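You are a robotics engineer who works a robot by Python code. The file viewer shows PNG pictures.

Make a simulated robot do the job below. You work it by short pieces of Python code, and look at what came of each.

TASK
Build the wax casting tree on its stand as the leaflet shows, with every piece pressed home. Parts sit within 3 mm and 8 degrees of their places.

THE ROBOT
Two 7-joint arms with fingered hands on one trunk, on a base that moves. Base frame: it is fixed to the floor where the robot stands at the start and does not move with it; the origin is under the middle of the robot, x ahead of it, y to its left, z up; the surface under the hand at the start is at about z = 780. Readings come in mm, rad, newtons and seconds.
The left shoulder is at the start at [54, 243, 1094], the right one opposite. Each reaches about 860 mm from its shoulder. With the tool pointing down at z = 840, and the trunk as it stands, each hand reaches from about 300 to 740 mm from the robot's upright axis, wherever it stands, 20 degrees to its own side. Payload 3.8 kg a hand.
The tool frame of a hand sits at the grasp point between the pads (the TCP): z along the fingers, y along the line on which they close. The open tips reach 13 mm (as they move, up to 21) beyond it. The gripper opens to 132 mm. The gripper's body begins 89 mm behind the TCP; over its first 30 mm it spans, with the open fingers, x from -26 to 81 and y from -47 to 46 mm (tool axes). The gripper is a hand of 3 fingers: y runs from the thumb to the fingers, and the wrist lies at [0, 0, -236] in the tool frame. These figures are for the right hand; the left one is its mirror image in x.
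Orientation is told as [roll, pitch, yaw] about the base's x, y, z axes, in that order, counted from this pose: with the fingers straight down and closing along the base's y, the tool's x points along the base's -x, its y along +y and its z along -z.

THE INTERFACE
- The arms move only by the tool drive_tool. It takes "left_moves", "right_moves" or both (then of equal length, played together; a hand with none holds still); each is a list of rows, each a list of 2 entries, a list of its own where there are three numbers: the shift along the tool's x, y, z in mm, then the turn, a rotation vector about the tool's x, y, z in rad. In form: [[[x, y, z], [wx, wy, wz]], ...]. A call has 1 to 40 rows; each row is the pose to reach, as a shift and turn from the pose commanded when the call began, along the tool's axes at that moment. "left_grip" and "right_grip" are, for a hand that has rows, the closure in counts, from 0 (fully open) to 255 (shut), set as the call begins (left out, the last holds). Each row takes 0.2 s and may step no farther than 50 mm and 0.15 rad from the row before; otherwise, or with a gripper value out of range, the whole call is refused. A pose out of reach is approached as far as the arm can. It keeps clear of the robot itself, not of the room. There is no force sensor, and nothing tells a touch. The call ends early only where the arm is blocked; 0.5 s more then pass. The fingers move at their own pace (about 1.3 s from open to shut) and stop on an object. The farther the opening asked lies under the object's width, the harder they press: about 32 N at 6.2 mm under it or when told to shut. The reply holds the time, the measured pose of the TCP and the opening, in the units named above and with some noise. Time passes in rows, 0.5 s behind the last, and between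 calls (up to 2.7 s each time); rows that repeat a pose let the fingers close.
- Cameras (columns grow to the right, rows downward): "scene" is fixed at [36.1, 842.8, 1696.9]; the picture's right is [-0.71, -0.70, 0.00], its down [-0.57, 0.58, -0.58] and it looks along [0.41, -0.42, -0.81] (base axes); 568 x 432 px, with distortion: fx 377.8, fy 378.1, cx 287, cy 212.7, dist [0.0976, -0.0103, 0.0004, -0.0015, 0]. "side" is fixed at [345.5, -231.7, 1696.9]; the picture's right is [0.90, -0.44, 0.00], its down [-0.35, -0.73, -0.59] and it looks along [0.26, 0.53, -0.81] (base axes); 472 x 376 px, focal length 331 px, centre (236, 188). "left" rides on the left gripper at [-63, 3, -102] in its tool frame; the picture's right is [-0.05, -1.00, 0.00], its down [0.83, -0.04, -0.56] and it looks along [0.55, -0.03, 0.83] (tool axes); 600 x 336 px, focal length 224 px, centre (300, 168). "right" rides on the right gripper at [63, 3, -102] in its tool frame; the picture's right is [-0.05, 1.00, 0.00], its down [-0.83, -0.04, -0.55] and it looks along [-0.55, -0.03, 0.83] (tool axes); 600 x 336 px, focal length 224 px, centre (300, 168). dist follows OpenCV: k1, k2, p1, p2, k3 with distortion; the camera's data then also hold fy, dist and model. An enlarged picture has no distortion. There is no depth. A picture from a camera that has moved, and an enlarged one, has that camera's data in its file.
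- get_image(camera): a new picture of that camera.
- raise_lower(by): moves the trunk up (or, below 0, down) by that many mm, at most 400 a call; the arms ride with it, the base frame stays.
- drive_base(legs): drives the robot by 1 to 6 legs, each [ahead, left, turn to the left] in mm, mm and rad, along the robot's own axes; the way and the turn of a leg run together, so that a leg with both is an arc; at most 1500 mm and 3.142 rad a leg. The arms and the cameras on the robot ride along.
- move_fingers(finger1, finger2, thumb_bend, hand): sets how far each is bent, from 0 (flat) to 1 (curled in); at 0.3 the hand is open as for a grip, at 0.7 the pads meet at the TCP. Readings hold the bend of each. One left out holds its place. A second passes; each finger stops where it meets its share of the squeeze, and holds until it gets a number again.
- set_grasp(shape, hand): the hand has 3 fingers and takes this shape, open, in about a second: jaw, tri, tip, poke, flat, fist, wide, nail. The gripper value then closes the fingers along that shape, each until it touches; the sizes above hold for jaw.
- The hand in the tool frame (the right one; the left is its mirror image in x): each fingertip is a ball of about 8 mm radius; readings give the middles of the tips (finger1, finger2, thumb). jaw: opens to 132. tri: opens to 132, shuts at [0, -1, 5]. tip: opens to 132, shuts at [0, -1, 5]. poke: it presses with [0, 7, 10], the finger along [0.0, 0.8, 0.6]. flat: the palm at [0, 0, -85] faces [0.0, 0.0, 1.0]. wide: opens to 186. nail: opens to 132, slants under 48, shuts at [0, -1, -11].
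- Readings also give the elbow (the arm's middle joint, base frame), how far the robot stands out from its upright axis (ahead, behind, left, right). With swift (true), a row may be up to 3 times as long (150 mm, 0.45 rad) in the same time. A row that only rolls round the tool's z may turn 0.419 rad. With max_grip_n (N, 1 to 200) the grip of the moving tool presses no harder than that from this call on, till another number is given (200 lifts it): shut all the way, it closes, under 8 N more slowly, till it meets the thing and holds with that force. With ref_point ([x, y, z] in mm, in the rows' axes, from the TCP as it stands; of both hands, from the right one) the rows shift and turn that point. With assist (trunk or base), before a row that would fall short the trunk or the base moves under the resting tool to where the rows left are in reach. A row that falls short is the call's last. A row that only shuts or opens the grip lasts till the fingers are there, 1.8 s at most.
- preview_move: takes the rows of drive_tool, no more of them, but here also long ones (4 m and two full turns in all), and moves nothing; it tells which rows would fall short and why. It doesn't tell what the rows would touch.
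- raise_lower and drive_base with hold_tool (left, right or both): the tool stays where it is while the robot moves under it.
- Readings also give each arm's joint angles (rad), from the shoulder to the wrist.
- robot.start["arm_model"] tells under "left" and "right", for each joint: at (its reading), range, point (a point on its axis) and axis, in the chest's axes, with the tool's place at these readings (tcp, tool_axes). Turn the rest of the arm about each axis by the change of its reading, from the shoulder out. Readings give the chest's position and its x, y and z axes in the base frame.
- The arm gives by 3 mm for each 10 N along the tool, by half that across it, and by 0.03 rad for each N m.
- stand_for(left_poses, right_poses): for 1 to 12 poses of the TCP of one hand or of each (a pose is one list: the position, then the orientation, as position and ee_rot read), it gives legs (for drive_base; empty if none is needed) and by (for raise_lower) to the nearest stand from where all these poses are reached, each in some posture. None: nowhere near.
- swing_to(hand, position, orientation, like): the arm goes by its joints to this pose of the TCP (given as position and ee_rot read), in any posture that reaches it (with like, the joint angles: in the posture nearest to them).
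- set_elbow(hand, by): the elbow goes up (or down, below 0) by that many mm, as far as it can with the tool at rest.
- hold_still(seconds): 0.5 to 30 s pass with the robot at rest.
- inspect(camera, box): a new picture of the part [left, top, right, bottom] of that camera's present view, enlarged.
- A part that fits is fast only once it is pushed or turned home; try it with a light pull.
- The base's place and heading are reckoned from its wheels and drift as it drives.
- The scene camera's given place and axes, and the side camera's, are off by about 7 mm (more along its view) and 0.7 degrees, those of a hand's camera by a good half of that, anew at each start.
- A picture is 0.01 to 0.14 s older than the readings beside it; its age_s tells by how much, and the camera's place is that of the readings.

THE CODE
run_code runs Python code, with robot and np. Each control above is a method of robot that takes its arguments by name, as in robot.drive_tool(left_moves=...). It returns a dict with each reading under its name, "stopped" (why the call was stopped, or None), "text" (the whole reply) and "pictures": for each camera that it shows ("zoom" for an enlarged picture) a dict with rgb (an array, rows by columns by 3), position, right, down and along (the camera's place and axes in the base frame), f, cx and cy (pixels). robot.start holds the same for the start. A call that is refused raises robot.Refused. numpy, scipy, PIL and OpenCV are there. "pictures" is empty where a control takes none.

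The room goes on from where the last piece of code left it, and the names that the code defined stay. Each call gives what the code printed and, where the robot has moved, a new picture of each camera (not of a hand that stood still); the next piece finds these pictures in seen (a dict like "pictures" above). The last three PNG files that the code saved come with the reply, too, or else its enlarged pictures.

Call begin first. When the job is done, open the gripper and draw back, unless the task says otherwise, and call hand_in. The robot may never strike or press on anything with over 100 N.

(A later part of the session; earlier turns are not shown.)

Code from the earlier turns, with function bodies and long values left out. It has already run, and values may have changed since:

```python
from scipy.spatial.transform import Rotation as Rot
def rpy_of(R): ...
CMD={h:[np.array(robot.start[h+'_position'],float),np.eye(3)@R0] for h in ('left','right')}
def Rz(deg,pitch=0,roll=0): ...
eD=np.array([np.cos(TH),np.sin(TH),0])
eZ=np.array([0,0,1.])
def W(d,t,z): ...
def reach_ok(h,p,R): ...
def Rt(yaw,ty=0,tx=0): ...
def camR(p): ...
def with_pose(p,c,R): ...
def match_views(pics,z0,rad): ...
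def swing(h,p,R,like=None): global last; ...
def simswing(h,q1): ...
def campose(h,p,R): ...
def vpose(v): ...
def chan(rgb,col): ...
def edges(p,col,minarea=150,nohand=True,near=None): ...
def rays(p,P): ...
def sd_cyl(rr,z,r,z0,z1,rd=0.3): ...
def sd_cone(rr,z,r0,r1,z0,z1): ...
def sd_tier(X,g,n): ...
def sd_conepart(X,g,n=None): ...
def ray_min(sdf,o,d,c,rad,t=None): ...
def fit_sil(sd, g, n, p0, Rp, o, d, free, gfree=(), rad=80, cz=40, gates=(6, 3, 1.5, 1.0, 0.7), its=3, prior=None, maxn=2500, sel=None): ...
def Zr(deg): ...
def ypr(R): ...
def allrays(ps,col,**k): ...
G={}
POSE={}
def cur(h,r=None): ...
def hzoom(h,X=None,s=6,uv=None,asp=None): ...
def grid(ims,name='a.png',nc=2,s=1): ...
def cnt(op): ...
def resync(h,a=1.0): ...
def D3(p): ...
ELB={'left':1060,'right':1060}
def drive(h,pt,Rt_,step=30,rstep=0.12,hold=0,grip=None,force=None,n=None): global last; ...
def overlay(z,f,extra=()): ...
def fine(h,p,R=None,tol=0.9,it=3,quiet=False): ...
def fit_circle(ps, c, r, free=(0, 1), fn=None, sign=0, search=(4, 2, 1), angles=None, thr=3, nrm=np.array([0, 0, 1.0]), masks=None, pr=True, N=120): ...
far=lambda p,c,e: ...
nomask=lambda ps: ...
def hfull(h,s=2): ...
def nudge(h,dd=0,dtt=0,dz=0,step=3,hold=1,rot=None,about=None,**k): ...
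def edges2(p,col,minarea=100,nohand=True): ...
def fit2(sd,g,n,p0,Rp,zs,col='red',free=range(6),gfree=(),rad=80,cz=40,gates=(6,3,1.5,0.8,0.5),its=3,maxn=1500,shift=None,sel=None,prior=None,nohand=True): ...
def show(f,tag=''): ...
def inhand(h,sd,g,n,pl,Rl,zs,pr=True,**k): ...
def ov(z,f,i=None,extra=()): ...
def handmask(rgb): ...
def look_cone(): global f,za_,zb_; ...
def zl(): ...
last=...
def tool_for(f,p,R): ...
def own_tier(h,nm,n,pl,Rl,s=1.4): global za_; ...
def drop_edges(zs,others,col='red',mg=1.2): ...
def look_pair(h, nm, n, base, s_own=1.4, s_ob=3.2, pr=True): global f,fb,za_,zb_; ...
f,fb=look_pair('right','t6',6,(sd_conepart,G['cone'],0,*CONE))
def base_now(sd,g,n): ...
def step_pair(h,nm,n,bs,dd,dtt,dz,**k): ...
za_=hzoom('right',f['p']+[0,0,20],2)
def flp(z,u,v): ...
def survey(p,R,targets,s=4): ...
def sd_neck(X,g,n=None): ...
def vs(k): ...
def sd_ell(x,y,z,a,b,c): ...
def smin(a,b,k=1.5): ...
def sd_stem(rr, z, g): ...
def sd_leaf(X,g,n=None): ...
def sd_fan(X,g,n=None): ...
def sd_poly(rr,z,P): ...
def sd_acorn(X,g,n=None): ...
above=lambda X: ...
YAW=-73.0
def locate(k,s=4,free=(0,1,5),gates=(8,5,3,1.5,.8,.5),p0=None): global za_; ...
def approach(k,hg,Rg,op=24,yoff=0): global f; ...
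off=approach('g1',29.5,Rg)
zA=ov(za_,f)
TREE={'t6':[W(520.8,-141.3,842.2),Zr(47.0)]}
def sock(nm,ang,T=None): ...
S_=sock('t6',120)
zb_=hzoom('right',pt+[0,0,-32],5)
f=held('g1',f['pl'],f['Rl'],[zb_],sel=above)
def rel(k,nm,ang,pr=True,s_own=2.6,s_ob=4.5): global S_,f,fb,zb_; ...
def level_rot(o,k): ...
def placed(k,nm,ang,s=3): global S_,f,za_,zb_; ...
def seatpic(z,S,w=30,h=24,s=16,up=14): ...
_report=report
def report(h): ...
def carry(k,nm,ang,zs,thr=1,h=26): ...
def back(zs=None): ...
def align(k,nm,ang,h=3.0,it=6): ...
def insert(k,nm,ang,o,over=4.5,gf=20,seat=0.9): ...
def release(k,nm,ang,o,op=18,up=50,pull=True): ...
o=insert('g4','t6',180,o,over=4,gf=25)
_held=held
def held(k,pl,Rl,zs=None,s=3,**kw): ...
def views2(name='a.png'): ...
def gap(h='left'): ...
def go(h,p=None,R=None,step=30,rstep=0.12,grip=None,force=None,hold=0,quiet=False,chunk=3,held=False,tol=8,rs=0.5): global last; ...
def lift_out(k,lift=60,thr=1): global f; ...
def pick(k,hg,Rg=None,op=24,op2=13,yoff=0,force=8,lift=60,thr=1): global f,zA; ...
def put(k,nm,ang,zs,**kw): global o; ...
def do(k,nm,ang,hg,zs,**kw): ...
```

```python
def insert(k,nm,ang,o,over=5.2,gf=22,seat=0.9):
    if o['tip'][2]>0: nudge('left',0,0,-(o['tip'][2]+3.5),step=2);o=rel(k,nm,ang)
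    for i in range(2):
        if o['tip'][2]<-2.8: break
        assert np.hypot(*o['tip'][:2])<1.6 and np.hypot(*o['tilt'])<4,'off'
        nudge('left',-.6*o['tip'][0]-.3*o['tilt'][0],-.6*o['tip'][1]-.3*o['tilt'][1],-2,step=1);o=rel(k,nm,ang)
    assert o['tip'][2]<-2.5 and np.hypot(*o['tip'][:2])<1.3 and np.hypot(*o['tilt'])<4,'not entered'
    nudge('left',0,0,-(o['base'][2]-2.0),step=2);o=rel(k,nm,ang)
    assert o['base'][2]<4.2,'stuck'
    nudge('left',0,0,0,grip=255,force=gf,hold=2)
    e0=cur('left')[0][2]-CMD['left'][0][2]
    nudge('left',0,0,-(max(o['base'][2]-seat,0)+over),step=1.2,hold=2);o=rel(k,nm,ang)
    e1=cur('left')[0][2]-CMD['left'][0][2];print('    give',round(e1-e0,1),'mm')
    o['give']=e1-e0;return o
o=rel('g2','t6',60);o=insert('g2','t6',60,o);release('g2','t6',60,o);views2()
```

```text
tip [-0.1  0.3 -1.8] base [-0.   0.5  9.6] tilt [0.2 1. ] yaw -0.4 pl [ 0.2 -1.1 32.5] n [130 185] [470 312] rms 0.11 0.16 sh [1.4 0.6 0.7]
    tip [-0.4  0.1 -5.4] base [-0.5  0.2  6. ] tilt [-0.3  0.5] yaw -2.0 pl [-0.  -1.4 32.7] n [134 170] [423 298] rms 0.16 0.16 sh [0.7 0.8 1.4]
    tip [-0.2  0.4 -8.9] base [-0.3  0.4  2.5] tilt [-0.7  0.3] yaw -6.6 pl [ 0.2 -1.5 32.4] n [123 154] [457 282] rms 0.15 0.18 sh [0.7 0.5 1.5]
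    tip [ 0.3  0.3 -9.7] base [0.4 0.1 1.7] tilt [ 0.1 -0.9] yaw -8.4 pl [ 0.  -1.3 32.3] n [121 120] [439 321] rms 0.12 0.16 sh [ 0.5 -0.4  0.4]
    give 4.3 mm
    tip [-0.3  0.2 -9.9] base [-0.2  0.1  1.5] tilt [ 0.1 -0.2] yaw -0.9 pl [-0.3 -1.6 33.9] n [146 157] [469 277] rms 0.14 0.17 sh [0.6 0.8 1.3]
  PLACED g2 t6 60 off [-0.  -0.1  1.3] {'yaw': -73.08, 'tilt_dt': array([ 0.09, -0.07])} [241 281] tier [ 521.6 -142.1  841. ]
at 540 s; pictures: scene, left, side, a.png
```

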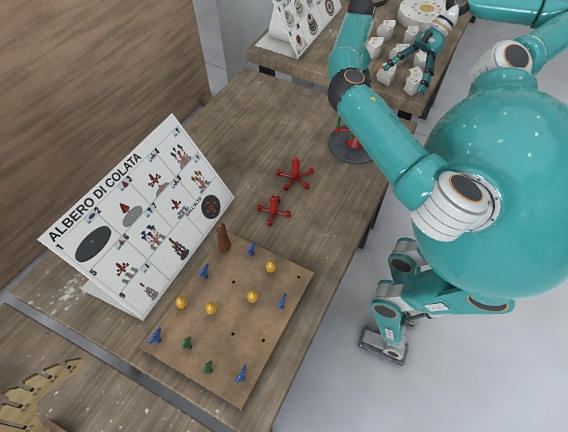

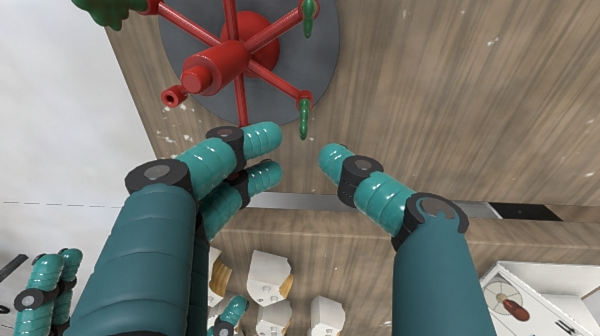

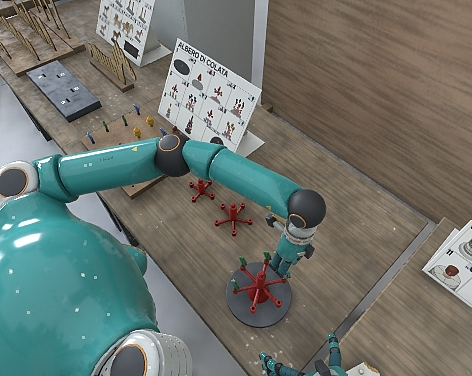

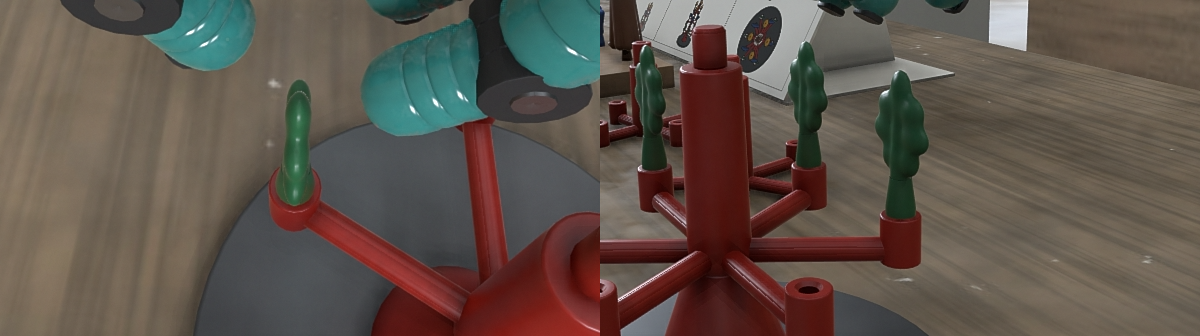

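```python
do('g6','t6',300,29.5,985)
```

```text
g6 dtz [525.04 687.72 802.5 ] {'yaw': -73.06, 'tilt_dt': array([0., 0.])}  rms 0.11 [324] [383] sh [] sd [0.04 0.09 0.42]
  g6 dtz [525.19 687.55 802.5 ] {'yaw': -73.27, 'tilt_dt': array([0., 0.])}  rms 0.13 [353] [428] sh [] sd [0.04 0.09 0.39]
  g6 dtz [525.55 688.14 802.5 ] {'yaw': -73.24, 'tilt_dt': array([0., 0.])}  rms 0.14 [359] [438] sh [] sd [0.04 0.09 0.38]
  g6 dtz [526.43 688.82 802.5 ] {'yaw': -72.67, 'tilt_dt': array([0., 0.])}  rms 0.13 [343] [423] sh [] sd [0.04 0.09 0.39]
  grip 0.0 [[-12.3, 8.6, 4.2], [12.4, 8.3, 6.2], [0.1, -9.5, 3.7]]
   dtz [525.42 686.45 822.22] {'yaw': -72.66, 'tilt_dt': array([-0.65, -0.14])} ('tool', array([-1.13, -0.8 , 33.38])) rms 0.18 [125] [306] sh [] sd [0.07 0.1  0.09 0.17 0.16 0.19]
    tip [ 0.2 -1.  13.3] base [-0.2 -0.9 24.7] tilt [-1.9  0.6] yaw 0.6 pl [-0.2 -2.4 33.7] n [153 297] [498 283] rms 0.11 0.16 sh [0.3 1.  0.4]
    tip [-0.8  0.3  4.2] base [-0.9  0.3 15.6] tilt [-0.4 -0.2] yaw -0.2 pl [-0.4 -2.4 33.5] n [149 286] [457 325] rms 0.11 0.15 sh [0.6 0.4 0.3]
    tip [1.  0.1 3. ] base [ 0.9  0.1 14.4] tilt [-0.4 -0.1] yaw -0.2 pl [-0.6 -2.3 33.1] n [147 276] [473 308] rms 0.11 0.16 sh [1.5 0.4 0.2]
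    tip [-0.1 -0.6  2.9] base [-0.2 -0.7 14.3] tilt [-0.4 -0.4] yaw 0.1 pl [-0.1 -2.4 34. ] n [154 285] [493 293] rms 0.12 0.17 sh [0.9 0.3 0.6]
    tip [-0.1 -0.4 -3.4] base [-0.1 -0.6  8. ] tilt [-0.4 -0.8] yaw -0.3 pl [-0.6 -2.3 33.4] n [129 224] [470 276] rms 0.11 0.17 sh [0.7 0.7 0.3]
    tip [ -0.1  -0.2 -10.3] base [-0.3 -0.1  1.1] tilt [-0.9  0. ] yaw -0.2 pl [-0.3 -2.6 33.3] n [126 216] [487 287] rms 0.1 0.16 sh [0.9 0.8 0.5]
    tip [  0.1  -0.3 -10.4] base [-0.  -0.3  1. ] tilt [-0.5 -0.2] yaw -0.7 pl [-0.5 -2.3 32.5] n [111 187] [490 282] rms 0.1 0.14 sh [-0.6  0.4  0.3]
    give 4.3 mm
    tip [  0.1  -0.2 -10.3] base [ 0.2 -0.2  1.1] tilt [0.3 0.2] yaw -1.2 pl [-0.5 -2.5 34.8] n [133 234] [524 280] rms 0.1 0.16 sh [0.8 0.8 0.9]
  PLACED g6 t6 300 off [ 0.1 -0.1  1.2] {'yaw': -74.53, 'tilt_dt': array([0.23, 0.28])} [241 271] tier [ 521.8 -141.4  842.8]
l t 593.7 dtz [ 463.8 -175.   949.2] err [-1.   0.7  0.8] mrad [-4.  1. -4.] open 17.5 elb [ 498.  119. 1178.] q [ 2.3  0.  -1.3  1.3 -1.3  1.6  1.7]
at 594 s; pictures: scene, left, side, a.png
```

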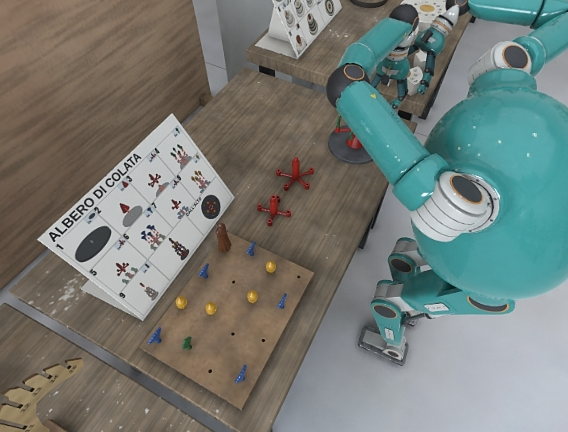

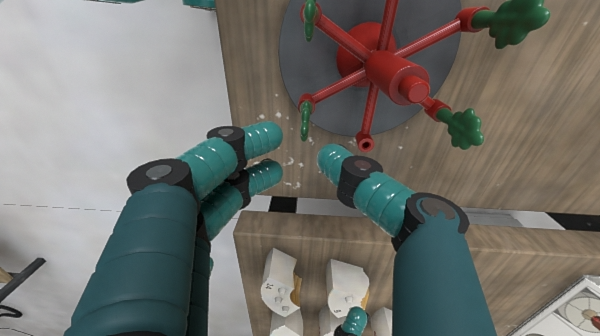

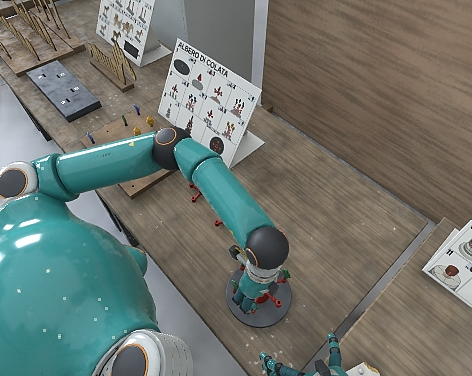

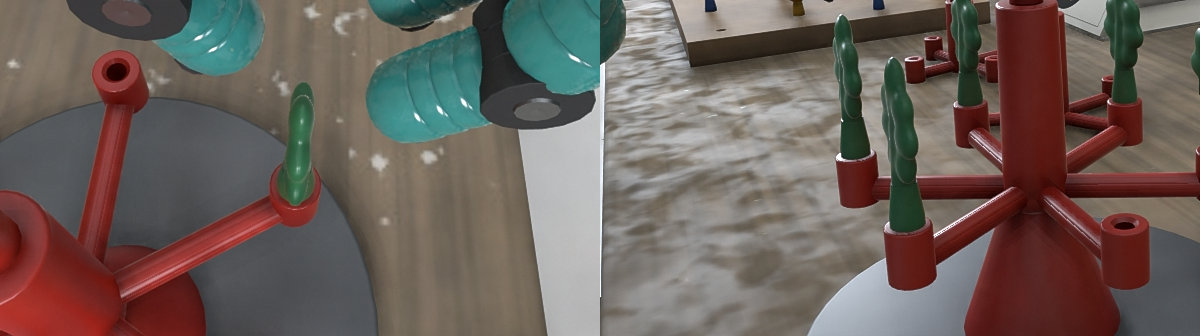

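```python
do('g5','t6',0,29.5,985)
```

```text
g5 dtz [595.74 667.24 802.5 ] {'yaw': -73.12, 'tilt_dt': array([0., 0.])}  rms 0.15 [319] [392] sh [] sd [0.04 0.09 0.43]
  g5 dtz [595.75 667.16 802.5 ] {'yaw': -72.81, 'tilt_dt': array([0., 0.])}  rms 0.15 [345] [432] sh [] sd [0.04 0.09 0.38]
  grip 2.7 [[-12.0, 10.2, 5.0], [12.0, 9.0, 4.5], [0.3, -9.4, 4.0]]
   dtz [595.61 666.86 821.64] {'yaw': -72.83, 'tilt_dt': array([-1.03, -0.14])} ('tool', array([ 0.05, -0.17, 32.96])) rms 0.23 [148] [208] sh [] sd [0.06 0.09 0.09 0.17 0.12 0.2 ]
    tip [-2.3  2.  15.6] base [-2.2  1.8 27. ] tilt [ 0.4 -1.1] yaw 3.2 pl [-0.  -0.5 32.7] n [146 203] [239 283] rms 0.12 0.15 sh [-0.3  0.3 -1.3]
    tip [ 1.6 -0.3  3.5] base [ 1.6 -0.2 14.9] tilt [-0.1  0.6] yaw -0.4 pl [-0.1 -0.4 32.5] n [158 224] [210 260] rms 0.13 0.14 sh [ 0.7  0.2 -0.1]
    tip [ 0.8 -0.8  3.4] base [ 0.8 -0.6 14.8] tilt [-0.   1.1] yaw -0.1 pl [-0.1 -0.4 32.2] n [146 220] [194 269] rms 0.13 0.16 sh [ 1.6  0.5 -0.1]
    tip [-0.1 -1.1  3.5] base [-0.  -0.6 14.9] tilt [0.4 2.4] yaw 1.5 pl [ 0.9 -0.3 33. ] n [137 227] [207 293] rms 0.13 0.16 sh [0.6 0.6 0.1]
    tip [-0.3 -0.3  3.6] base [-0.2  0.2 15. ] tilt [0.6 2.8] yaw 1.7 pl [ 1.1 -0.3 32.6] n [141 223] [205 261] rms 0.14 0.17 sh [ 0.8  0.4 -0.2]
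    tip [-0.6 -0.3 -4.7] base [-0.3  0.1  6.7] tilt [1.5 2. ] yaw -1.9 pl [ 0.7  0.2 33.2] n [119 173] [243 261] rms 0.15 0.18 sh [0.6 0.4 0.1]
    tip [-0.4 -0.4 -8.1] base [-0.1  0.1  3.3] tilt [1.3 2.5] yaw 2.1 pl [ 1.   0.  32.9] n [131 151] [279 261] rms 0.13 0.15 sh [ 0.6  0.3 -0.5]
    tip [-0.3 -0.3 -9.6] base [-0.2 -0.1  1.8] tilt [0.7 1.1] yaw 1.0 pl [ 0.6 -0.  31.9] n [129 152] [277 265] rms 0.14 0.17 sh [ 0.7 -0.1 -0.5]
    give 5.1 mm
    tip [-0.3 -0.5 -9.8] base [-0.1 -0.2  1.6] tilt [0.6 1.5] yaw 0.3 pl [ 0.8 -0.2 33.9] n [151 181] [258 272] rms 0.15 0.16 sh [1.5 0.4 0.6]
  PLACED g5 t6 0 off [-0.   0.1  1.2] {'yaw': -73.11, 'tilt_dt': array([ 0.11, -0.17])} [243 331] tier [ 521.7 -141.8  842.5]
l t 649.1 dtz [ 520.9 -206.   943.8] err [-0.8  0.6 -0.8] mrad [-3.  1. -6.] open 17.2 elb [ 477.   95. 1168.] q [ 2.3 -0.1 -1.3  1.  -1.4  1.6  1.5]
at 649 s; pictures: scene, left, side, a.png
```

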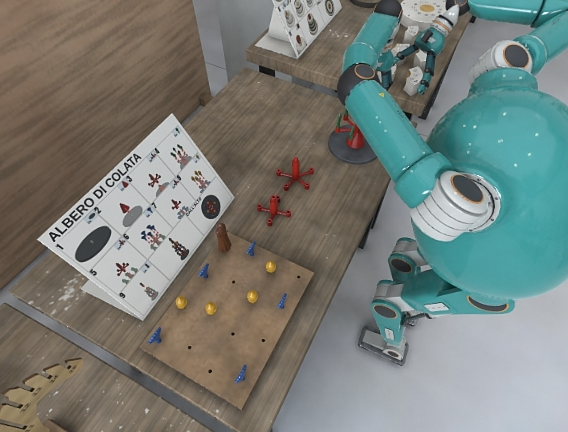

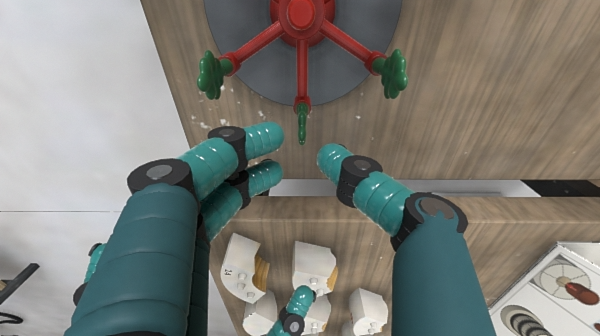

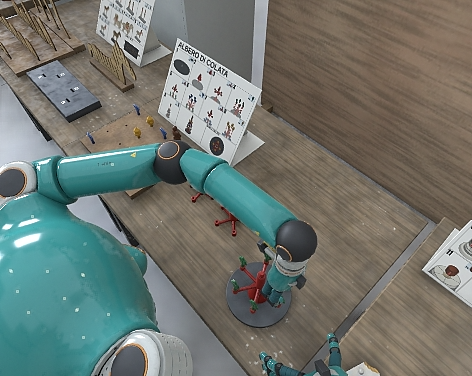

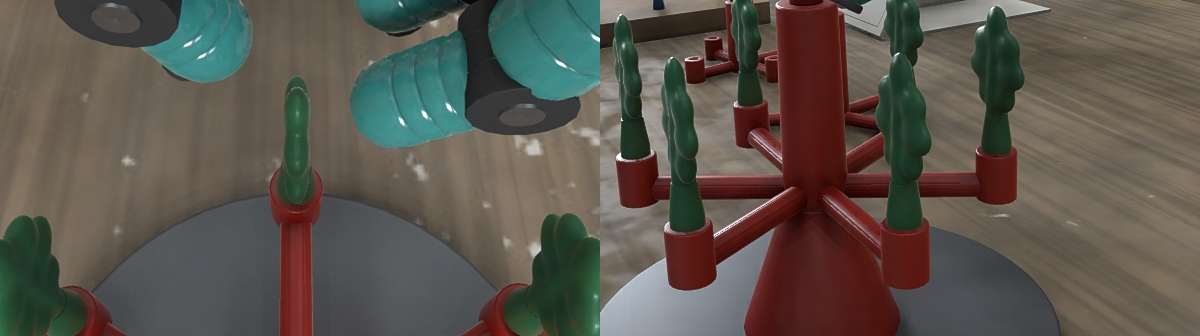

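```python
go('left',CMD['left'][0]+[0,0,45],quiet=True,step=20)
go('left',W(540,50,990),quiet=True)
print(reach_ok('right',W(455,-315,1020),Rt(82,-42)))
go('right',W(455,-315,1020),Rt(82,-42),chunk=1,hold=1);_report('right')
def pick_tier(nm,n,yaw_tool,hg):
    global f,zA
    p6,R6=POSE[nm];Rg=Rz(yaw_tool);off=(hg+4.5)*eZ-2*Rg[:,1]
    go('left',p6+off+[0,0,90],Rg,grip=cnt(50),quiet=True)
    go('left',p6+off+[0,0,50],Rg,step=20,hold=1,quiet=True)
    z=hzoom('left',p6+[0,0,30],1.7);f=fit2(sd_tier,G[nm],n,p6,R6,[z],free=[0,1,5],gates=(10,6,3,1.5,.7));show(f);p6,R6=f['p'],f['R'];assert f['n'][0]>500
    fine('left',p6+off+[0,0,50],Rg,quiet=True,it=2,tol=1.3)
    go('left',p6+off,Rg,step=12,hold=1,quiet=True)
    for i in range(3):
        z=hzoom('left',p6+[0,0,30],1.5);f=fit2(sd_tier,G[nm],n,p6,R6,[z],free=[0,1,2,5],gates=(4,2,1,.6));e=D3(f['p']+off-cur('left')[0]);print('  e',e)
        if (np.hypot(*e[:2])<1.0 and abs(e[2])<2) or i==2: break
        nudge('left',*(e*.8))
    go('left',grip=cnt(32),hold=1,quiet=True)
    r=go('left',grip=255,force=12,hold=6,quiet=True);print(r['left_fingertips'])
    pt,Rr=cur('left');pl,Rl=Rr.T@(f['p']-pt),Rr.T@f['R']
    nudge('left',0,0,12);f=own_tier('left',nm,n,pl,Rl)
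pick_tier('t5',5,67,56)
grid([ov(za_,f)[::-1,::-1]],nc=1)
```

```text
True
r t 655.2 dtz [ 455.  -315.  1019.6] err [-0.  -0.  -0.4] mrad [1. 0. 0.] open 131.7 elb [  98. -479. 1132.] q [ 2.4  2.5 -1.8  2.2  2.3 -1.3 -2.5]
   dtz [631.32  84.35 780.  ] {'yaw': 31.02, 'tilt_dt': array([0., 0.])}  rms 0.18 [828] [1048] sh [] sd [0.02 0.03 0.03]
  e [-0.24  0.8   1.08]
[[-11.5, 13.8, 4.7], [11.0, 14.0, 4.7], [0.3, -16.5, 3.1]]
   dtz [634.39  86.17 792.09] {'yaw': 31.86, 'tilt_dt': array([-0.29,  0.39])} ('tool', array([-0.59,  0.67, 58.81])) rms 0.17 [720] [837] sh [] sd [0.05 0.08 0.13 0.1  0.07 0.05]
at 666 s; pictures: scene, right, left, side, a.png
```

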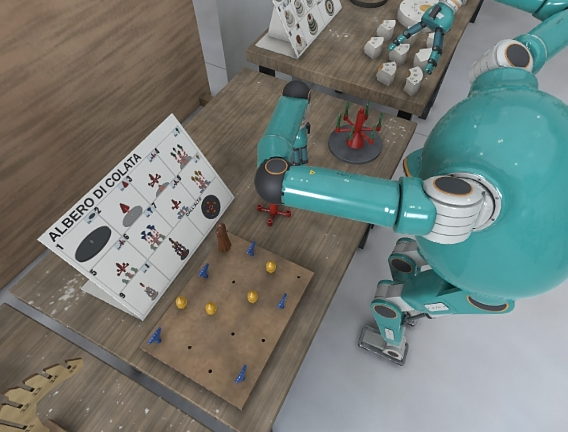

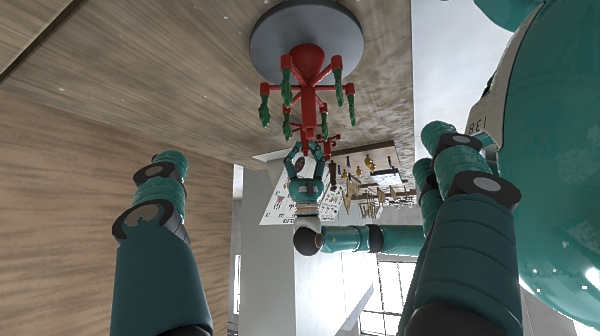

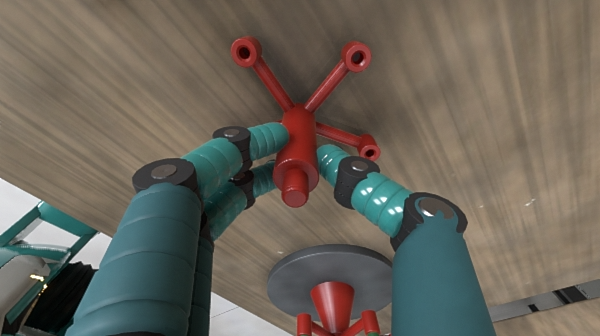

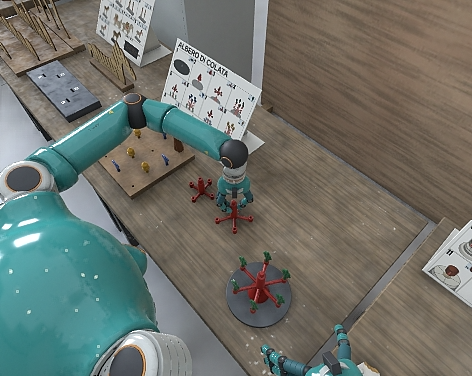

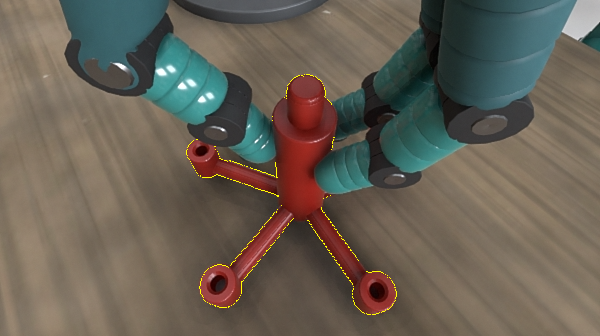

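```python
TREE['t6']=[W(521.3,-141.8,842.3),Zr(47.0)]
def look_pair(h,nm,n,base,s_own=1.5,s_ob=2.6,pr=True,dzc=-15):
    global f,fb,za_,zb_
    ho='left' if h=='right' else 'right'
    pt,Rr=cur(h);pp=pt+Rr@f['pl'];za_=hzoom(h,pt+Rr@[0,0,45],s_own);zb_=hzoom(ho,pp+[0,0,dzc],s_ob)
    f=inhand(h,sd_tier,G[nm],n,f['pl'],f['Rl'],drop_edges([za_,zb_],[base]),gates=(3,1.5,.8,.5),pr=pr)
    zb2=with_pose(zb_,zb_['position']+f['sh'][1],camR(zb_))
    fb=fit2(*base,drop_edges([za_,zb2],[(sd_tier,G[nm],n,f['p'],f['R'])]),free=[0,1,2],gates=(4,2,1,.6),cz=35)
    if pr: show(fb,'below')
    return f,fb
go('left',*tool_for(f,W(620,70,955),Zr(50)),step=15,held=10,quiet=True)
go('left',*tool_for(f,W(560,-20,955),Zr(71)),step=15,held=10,quiet=True)
go('left',*tool_for(f,TREE['t6'][0]+[0,0,110],Zr(71)),step=15,held=10,quiet=True)
go('left',*tool_for(f,TREE['t6'][0]+[0,0,100],Zr(71)),step=10,held=10,hold=1,quiet=True);_report('left')
f,fb=look_pair('left','t5',5,(sd_tier,G['t6'],6,*TREE['t6']))
print('offset',D3(f['p']-fb['p']))
def pairviews(): grid([overlay(dict(za_,rgb=ov(za_,f,0)),dict(X=fb['X'][fb['vi']==0]))[::-1,::-1],overlay(dict(zb_,rgb=ov(zb_,f,1)),dict(X=fb['X'][fb['vi']==1]-f['sh'][1]))[::-1,::-1]])
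pairviews()
```

```text
l t 676.7 dtz [ 522.9 -141.1  999.4] err [ 0.3  1.4 -1.7] mrad [-2.  2.  7.] open 16.5 elb [ 505.  159. 1200.] q [ 2.3  0.2 -1.2  1.3 -1.3  1.7  1.6]
   dtz [ 521.68 -140.55  940.4 ] {'yaw': 71.41, 'tilt_dt': array([-0.05, -0.02])} ('tool', array([-0.57,  0.44, 59.01])) rms 0.22 [636 542] [ 831 1098] sh [[-1.4, -0.0, -0.6]] sd [0.04 0.06 0.12 0.07 0.04 0.04]
  below dtz [ 521.31 -142.38  841.5 ] {'yaw': 47.0, 'tilt_dt': array([0., 0.])}  rms 0.16 [239 593] [ 357 1103] sh [] sd [0.02 0.04 0.05]
offset [ 0.38  1.83 98.89]
at 677 s; pictures: scene, left, side, a.png
```

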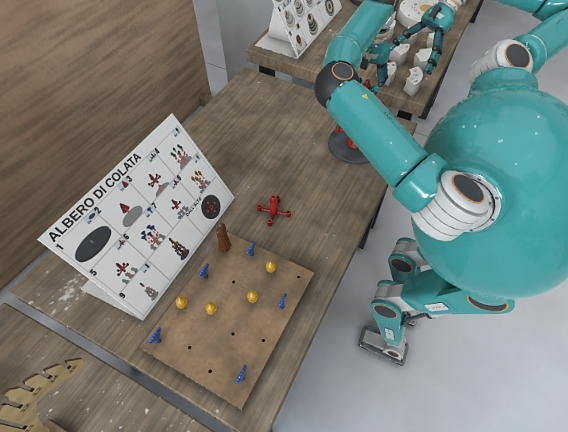

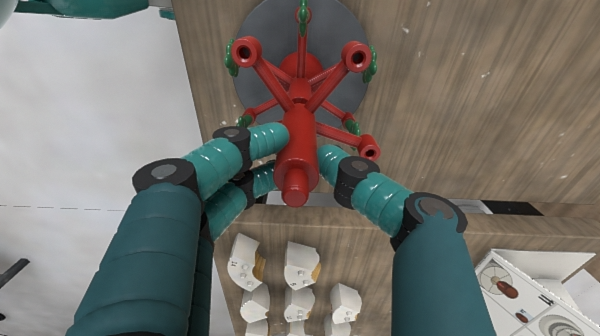

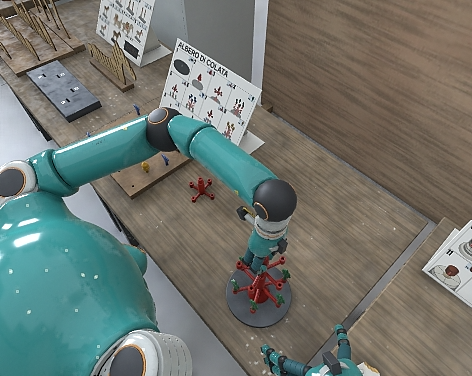

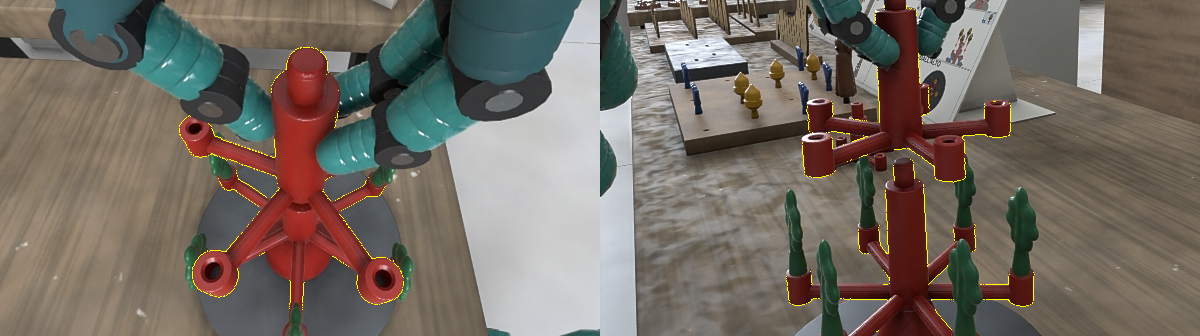

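```python
def seat_tier(nm,n,bs,ygoal,top=87.8,seat=73.2):
    global off
    off=D3(f['p']-fb['p'])
    for i in range(6):
        ye=ygoal-ypr(f['R'])['yaw'];tl=np.hypot(*ypr(f['R'])['tilt_dt'])
        if i and np.hypot(*off[:2])<0.65 and abs(off[2]-top-2.5)<1.5: break
        g_=.9 if i==0 else .7
        rot=(np.cross(f['R'][:,2],eZ)+np.radians(ye)*eZ) if (abs(ye)>.7 or tl>.8) and i<2 else None
        off=step_pair('left',nm,n,bs,-g_*off[0],-g_*off[1],top+2.5-off[2],rot=rot,about=f['p'])
    assert np.hypot(*off[:2])<0.9
    off=step_pair('left',nm,n,bs,0,0,top-4.5-off[2],step=2)
    assert off[2]<top-2.3
    off=step_pair('left',nm,n,bs,0,0,seat+2-off[2],step=2)
bs=(sd_tier,G['t6'],6)
seat_tier('t5',5,bs,71.0);_report('left');views2()
```

```text
offset [-0.19  0.47 90.47] {'yaw': 71.32, 'tilt_dt': array([-0.63, -0.91])} in tool [-1.31  0.1  59.15] below [ 521.4  -141.17  842.19] [251 629] [648 596]
    offset [-0.17 -0.14 84.56] {'yaw': 71.24, 'tilt_dt': array([-0.72, -1.27])} in tool [-1.75  0.02 59.16] below [ 521.08 -141.05  840.79] [261 655] [605 590]
    offset [ 0.06  0.24 74.62] {'yaw': 71.31, 'tilt_dt': array([-1.27, -1.59])} in tool [-1.91 -0.48 59.35] below [ 522.67 -141.35  841.42] [227 647] [536 556]
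l t 680.2 dtz [ 523.  -143.1  975.4] err [ 0.7  1.  -0.6] mrad [-0.  2.  7.] open 16.0 elb [ 508.  154. 1188.] q [ 2.2  0.2 -1.2  1.3 -1.4  1.6  1.6]
at 680 s; pictures: scene, left, side, a.png
```

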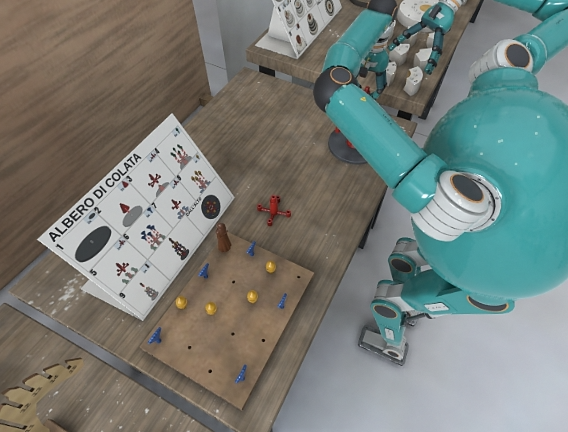

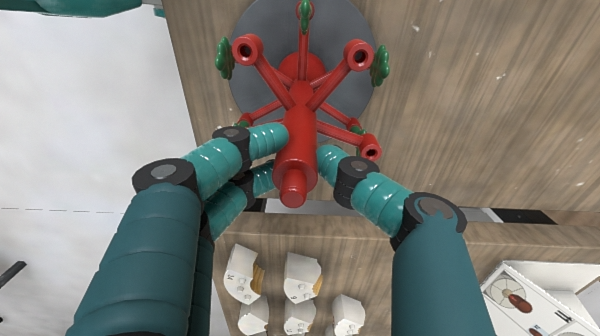

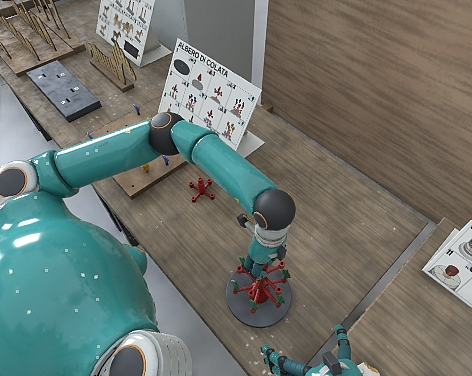

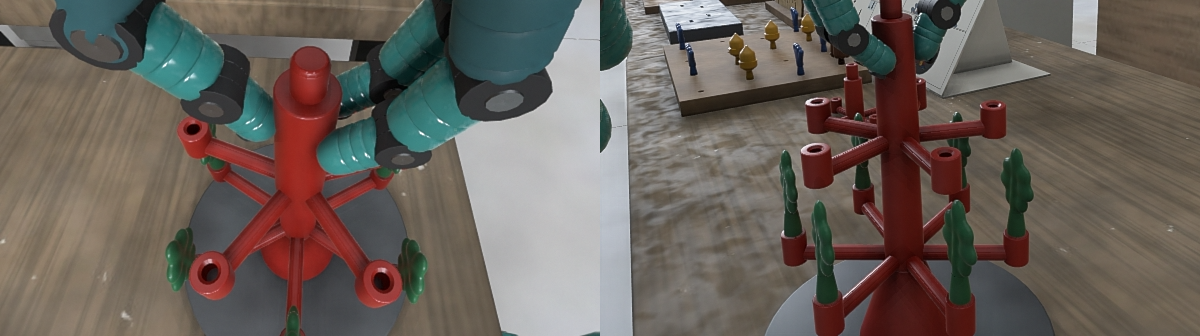

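```python
tl=ypr(f['R'])['tilt_dt']
off=step_pair('left','t5',5,bs,-tl[0],-tl[1],0)
off=step_pair('left','t5',5,bs,0,0,0,grip=255,force=25,hold=2)
e0=cur('left')[0][2]-CMD['left'][0][2]
off=step_pair('left','t5',5,bs,0,0,73.2-off[2]-2.5,step=1);print('give',cur('left')[0][2]-CMD['left'][0][2]-e0)
off=step_pair('left','t5',5,bs,0,0,-3,step=1);gv=cur('left')[0][2]-CMD['left'][0][2]-e0;print('give',gv)
views2()
```

```text
offset [ 0.36  0.43 74.39] {'yaw': 71.15, 'tilt_dt': array([-0.42,  0.22])} in tool [-0.22  0.4  59.5 ] below [ 521.9  -140.48  840.92] [217 662] [495 584]
    offset [ 0.4   0.33 74.57] {'yaw': 71.53, 'tilt_dt': array([-0.97,  0.45])} in tool [-0.05  0.23 59.27] below [ 521.9  -140.37  840.87] [214 658] [500 553]
    offset [ 0.46  0.39 74.28] {'yaw': 71.49, 'tilt_dt': array([-0.44,  0.42])} in tool [ 0.1   0.86 59.1 ] below [ 521.31 -141.73  841.72] [214 670] [505 575]
give 4.266497072012044
    offset [ 0.19  0.49 74.3 ] {'yaw': 71.53, 'tilt_dt': array([-0.03,  0.01])} in tool [-0.48  1.35 58.77] below [ 521.22 -141.81  841.74] [224 637] [477 569]
give 6.966497072011975
at 684 s; pictures: scene, side, a.png
```

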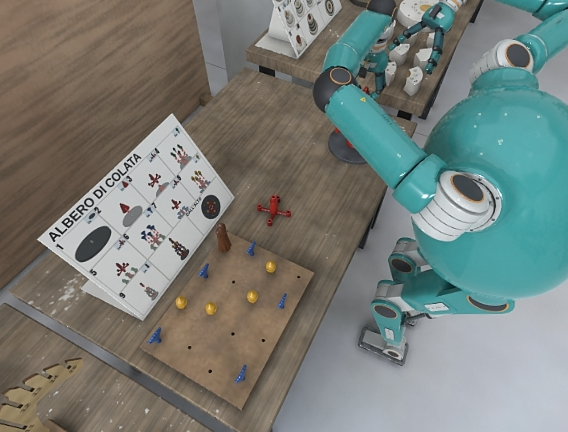

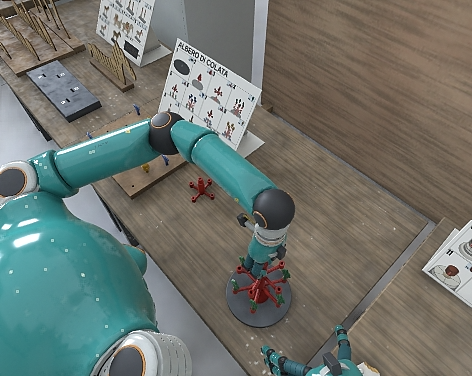

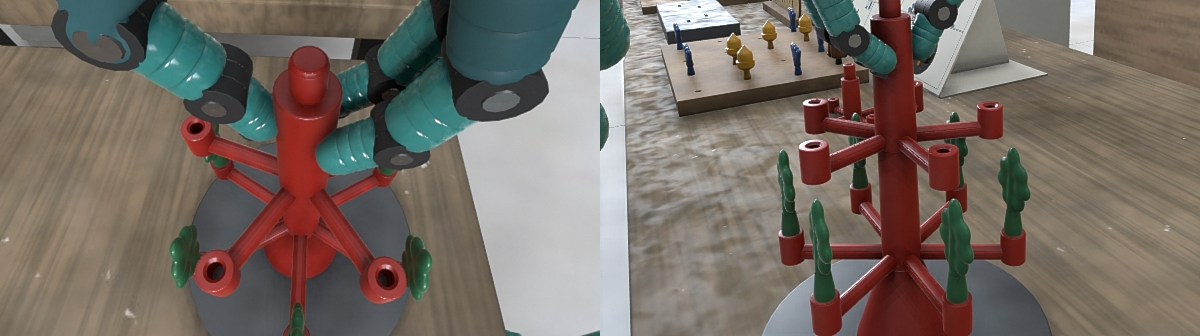

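```python
J=f['p']-f['sh'][1];zj1=hzoom('right',J,6)
off=step_pair('left','t5',5,bs,0,0,gv-.5,step=2)
off=step_pair('left','t5',5,bs,0,0,0,grip=255,force=4,hold=2)
off=step_pair('left','t5',5,bs,0,0,4.5,step=1.5)
go('left',grip=cnt(45),hold=2,quiet=True)
go('left',CMD['left'][0]+[0,0,60],step=15,quiet=True,hold=1)
zj2=hzoom('right',J,6)
za_=hzoom('left',f['p']+[0,0,0],2);zb_=hzoom('right',f['p'],2.4)
f=fit2(sd_tier,G['t5'],5,f['p'],f['R'],drop_edges([za_,zb_],[base_now(*bs)]),shift=[0,1]);show(f)
fb=fit2(*base_now(*bs),drop_edges([za_,with_pose(zb_,zb_['position']+f['sh'][1],camR(zb_))],[(sd_tier,G['t5'],5,f['p'],f['R'])]),gates=(3,2,1,.6));show(fb);print(D3(f['p']-fb['p']))
grid([seatpic(zj1,J,44,30,12,15),seatpic(zj2,J,44,30,12,15)])
```

```text
offset [ 0.13  0.36 74.4 ] {'yaw': 71.51, 'tilt_dt': array([-0.06, -0.04])} in tool [-0.35  1.21 59.3 ] below [ 521.14 -141.68  841.71] [222 655] [492 579]
    offset [ 0.1   0.26 74.53] {'yaw': 71.54, 'tilt_dt': array([ 0.  , -0.15])} in tool [-0.38  1.25 59.53] below [ 523.01 -141.94  841.55] [218 651] [489 561]
    offset [ 0.11  0.28 74.46] {'yaw': 71.5, 'tilt_dt': array([ 0.01, -0.11])} in tool [-0.15  0.89 61.39] below [ 521.14 -141.68  842.07] [214 648] [490 561]
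   dtz [ 521.46 -142.14  916.52] {'yaw': 71.5, 'tilt_dt': array([-0.02,  0.06])}  rms 0.19 [657 633] [ 805 1109] sh [[-0.2, -0.9, -0.0]] sd [0.03 0.06 0.16 0.06 0.03 0.03]
   dtz [ 521.4  -142.38  842.07] {'yaw': 47.1, 'tilt_dt': array([-0.2 , -0.35])}  rms 0.21 [277 565] [ 388 1108] sh [] sd [0.03 0.08 0.05 0.11 0.05 0.03]
[ 0.06  0.24 74.45]
at 690 s; pictures: scene, left, side, a.png
```

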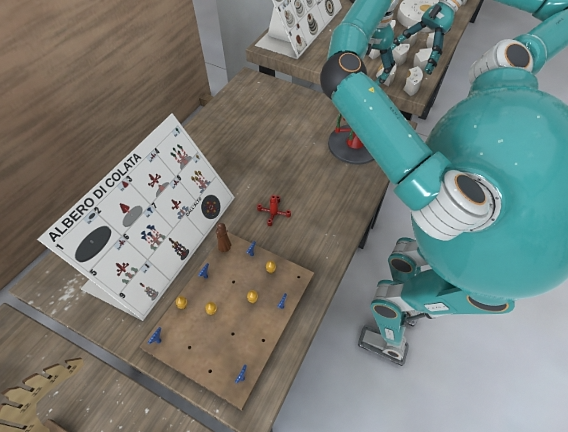

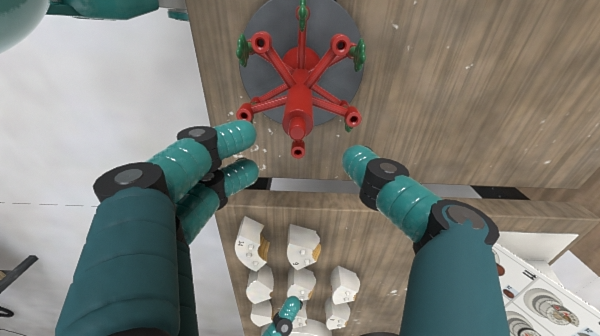

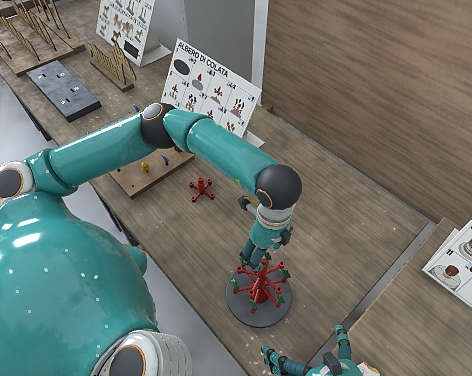

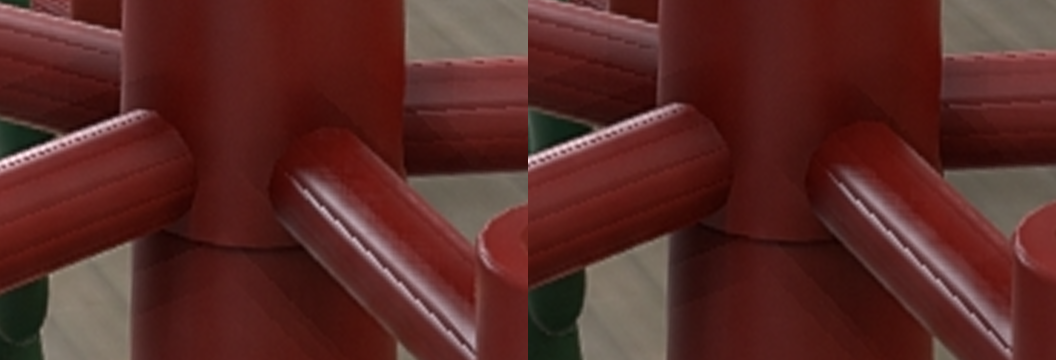

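```python
TREE['t5']=[W(521.4,-142.0,916.5),Zr(71.5)]
_locate=locate
def locate(k,s=4,**kw):
    f=_locate(k,s,**kw)
    if k[0]=='b' and 'p0' not in kw:
        f2=fit2(sd_fan,G['fan'],0,f['p']-2*eD,Zr(YAW+180),[za_],col='blue',rad=40,cz=22,sel=above,free=[0,1,5],gates=(5,3,1.5,.8,.5),prior=[9,9,1,1,1,3])
        print('   bulge check: as leaflet',f['n'],round(f['rms'],2),'reversed',f2['n'],round(f2['rms'],2));assert f['n'][0]>f2['n'][0]
    return f
go('right',W(505,-318,1020),Rt(96,-42),chunk=1,hold=1);_report('right')
back(1060);pick('b5',37,yoff=2,op2=15);carry('b5','t5',144,1065);o=align('b5','t5',144);_report('left')
grid([zA,ov(za_,f,0,[S_])[::-1,::-1],ov(zb_,f,1,[S_-f['sh'][1]])[::-1,::-1]])
```

```text
r t 693.2 dtz [ 505.7 -317.9 1020.6] err [0.7 0.1 0.6] mrad [-0. -2.  0.] open 131.7 elb [ 176. -503. 1168.] q [ 2.4  2.2 -1.9  2.   2.4 -1.4 -2.8]
  b5 dtz [455.14 666.88 802.5 ] {'yaw': -73.27, 'tilt_dt': array([0., 0.])}  rms 0.15 [420] [486] sh [] sd [0.03 0.07 0.18]
   bulge check: as leaflet [420] 0.15 reversed [182] 0.22
  b5 dtz [456.16 667.3  802.5 ] {'yaw': -73.11, 'tilt_dt': array([0., 0.])}  rms 0.17 [288] [463] sh [] sd [0.05 0.08 0.2 ]
  b5 dtz [455.84 666.14 802.5 ] {'yaw': -73.09, 'tilt_dt': array([0., 0.])}  rms 0.14 [317] [468] sh [] sd [0.04 0.08 0.21]
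  b5 dtz [455.46 666.67 802.5 ] {'yaw': -73.27, 'tilt_dt': array([0., 0.])}  rms 0.14 [319] [474] sh [] sd [0.04 0.08 0.2 ]
  grip 3.5 [[-11.7, 8.2, 5.0], [12.8, 8.6, 4.8], [-0.3, -11.7, 3.2]]
   dtz [456.64 667.8  822.99] {'yaw': -73.49, 'tilt_dt': array([ 0.42, -0.02])} ('tool', array([-0.44, -2.13, 40.42])) rms 0.2 [168] [266] sh [] sd [0.07 0.09 0.09 0.17 0.16 0.15]
    tip [-1.   0.  16.6] base [-1. -0. 28.] tilt [-0.  -0.2] yaw -0.8 pl [-0.7 -1.9 40.1] n [164 156] [215 295] rms 0.14 0.19 sh [-0.1 -0.3 -0.8]
    tip [-1.  -4.2  3.7] base [-0.6 -2.5 15. ] tilt [1.8 8.2] yaw -2.1 pl [ 2.3 -0.7 38.9] n [114 197] [187 272] rms 0.15 0.22 sh [-1.2 -0.  -0.5]
    tip [0.9 3.3 3.1] base [ 0.7  1.6 14.3] tilt [-1.1 -8.3] yaw 1.8 pl [-0.8 -1.7 39.6] n [169 159] [204 305] rms 0.16 0.19 sh [-0.5 -0.6 -0.4]
    tip [-0.1  1.4  2.9] base [-0.4 -0.3 14.1] tilt [-1.5 -8.6] yaw 1.8 pl [-0.7 -2.  40.1] n [164 164] [173 302] rms 0.16 0.23 sh [ 0.4 -0.2 -0.1]
    tip [0.3 0.5 3.4] base [ 0.1 -1.2 14.7] tilt [-1.3 -8.8] yaw 1.9 pl [-0.6 -1.9 40.3] n [167 166] [139 289] rms 0.13 0.25 sh [-0.1 -0.2  0.1]
l t 737.3 dtz [ 550.5 -104.4  988.3] err [0.5 0.6 1.9] mrad [0. 2. 7.] open 3.2 elb [ 504.  158. 1208.] q [ 2.3  0.2 -1.3  1.2 -1.3  1.7  1.6]
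at 737 s; pictures: scene, right, left, side, a.png
```

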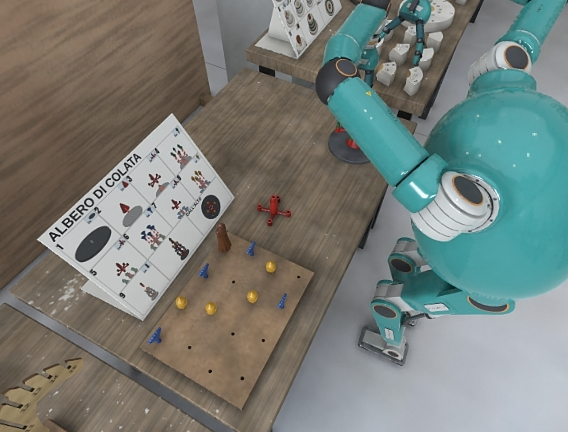

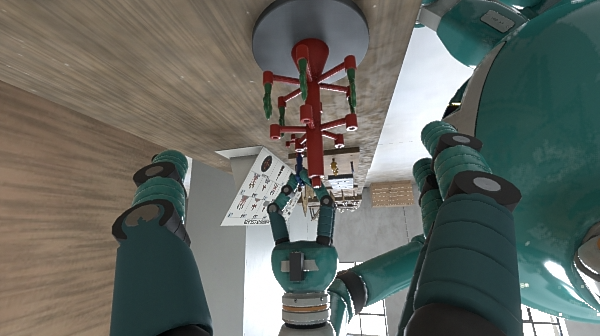

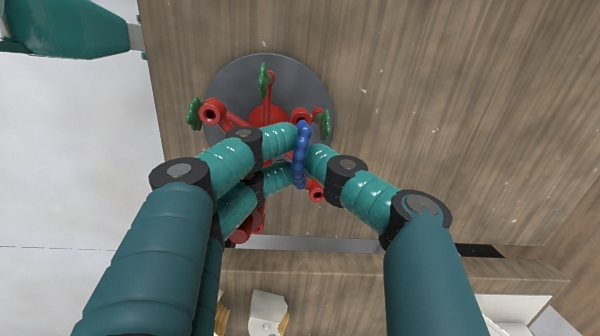

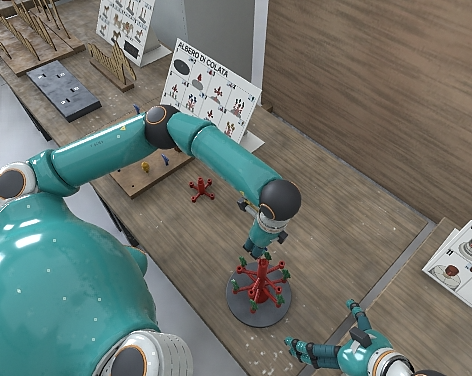

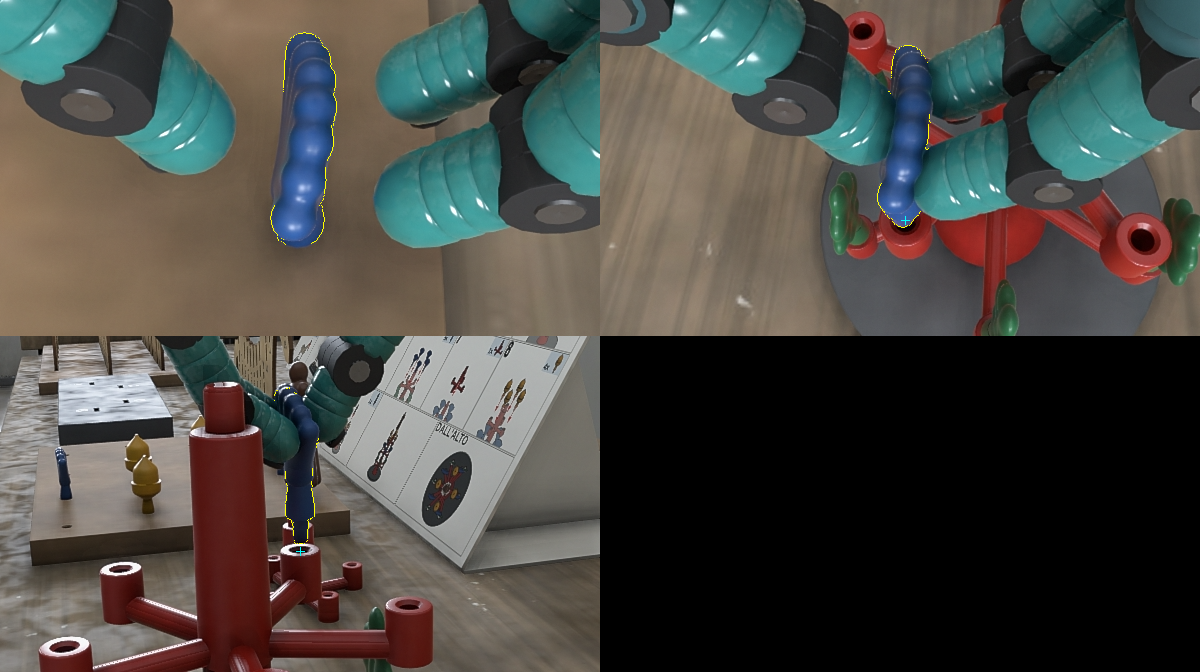

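```python
REF={'pl':np.array([-0.6,-2.0,40.2]),'Rl':Rz(107).T@Zr(-73.3)}
def held(k,pl,Rl,zs=None,s=3,**kw):
    if not zs:
        kw.setdefault('prior',[.15,.15,.1,.2,.2,.2]);f=_held(k,pl,Rl,zs,s,**kw);REF['pl'],REF['Rl']=f['pl'],f['Rl'];return f
    kw.setdefault('prior',[1,.3,.3,.3,2,.4] if k[0]!='y' else [1,1,.4,1,1,1]);kw.setdefault('gates',(2.5,1.5,1,.6,.4))
    return _held(k,REF['pl'],REF['Rl'],zs,s,**kw)
o=rel('b5','t5',144)
nudge('left',0,0,4,step=4)
o=align('b5','t5',144);_report('left');print(rpy_of(cur('left')[1])*57.3)
grid([ov(za_,f,0,[S_])[::-1,::-1],ov(zb_,f,1,[S_-f['sh'][1]])[::-1,::-1]])
```

```text
tip [0.3 0.5 3.4] base [ 0.1 -1.2 14.6] tilt [-1.2 -8.7] yaw 2.1 pl [-0.7 -1.9 40.2] n [167 166] [164 280] rms 0.14 0.25 sh [-0.1 -0.2  0.2]
    tip [0.1 0.5 7.6] base [-0.2 -1.2 18.8] tilt [-1.4 -8.6] yaw 2.1 pl [-0.7 -1.9 40.1] n [167 159] [188 303] rms 0.14 0.21 sh [ 0.7 -0.3 -1.1]
    tip [-0.3 -0.7  3.6] base [-0.4 -0.7 15. ] tilt [-0.3  0.1] yaw -0.4 pl [-0.6 -2.  40.2] n [158 173] [193 290] rms 0.16 0.23 sh [-0.6  0.2 -0.5]
l t 739.1 dtz [550.4 -97.8 989.3] err [-0.6 -0.2  2.7] mrad [0. 4. 0.] open 3.3 elb [ 520.  203. 1202.] q [ 2.3  0.3 -1.3  1.4 -1.3  1.6  1.6]
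[ -0.63   0.34 107.44]
at 739 s; pictures: scene, left, side, a.png
```

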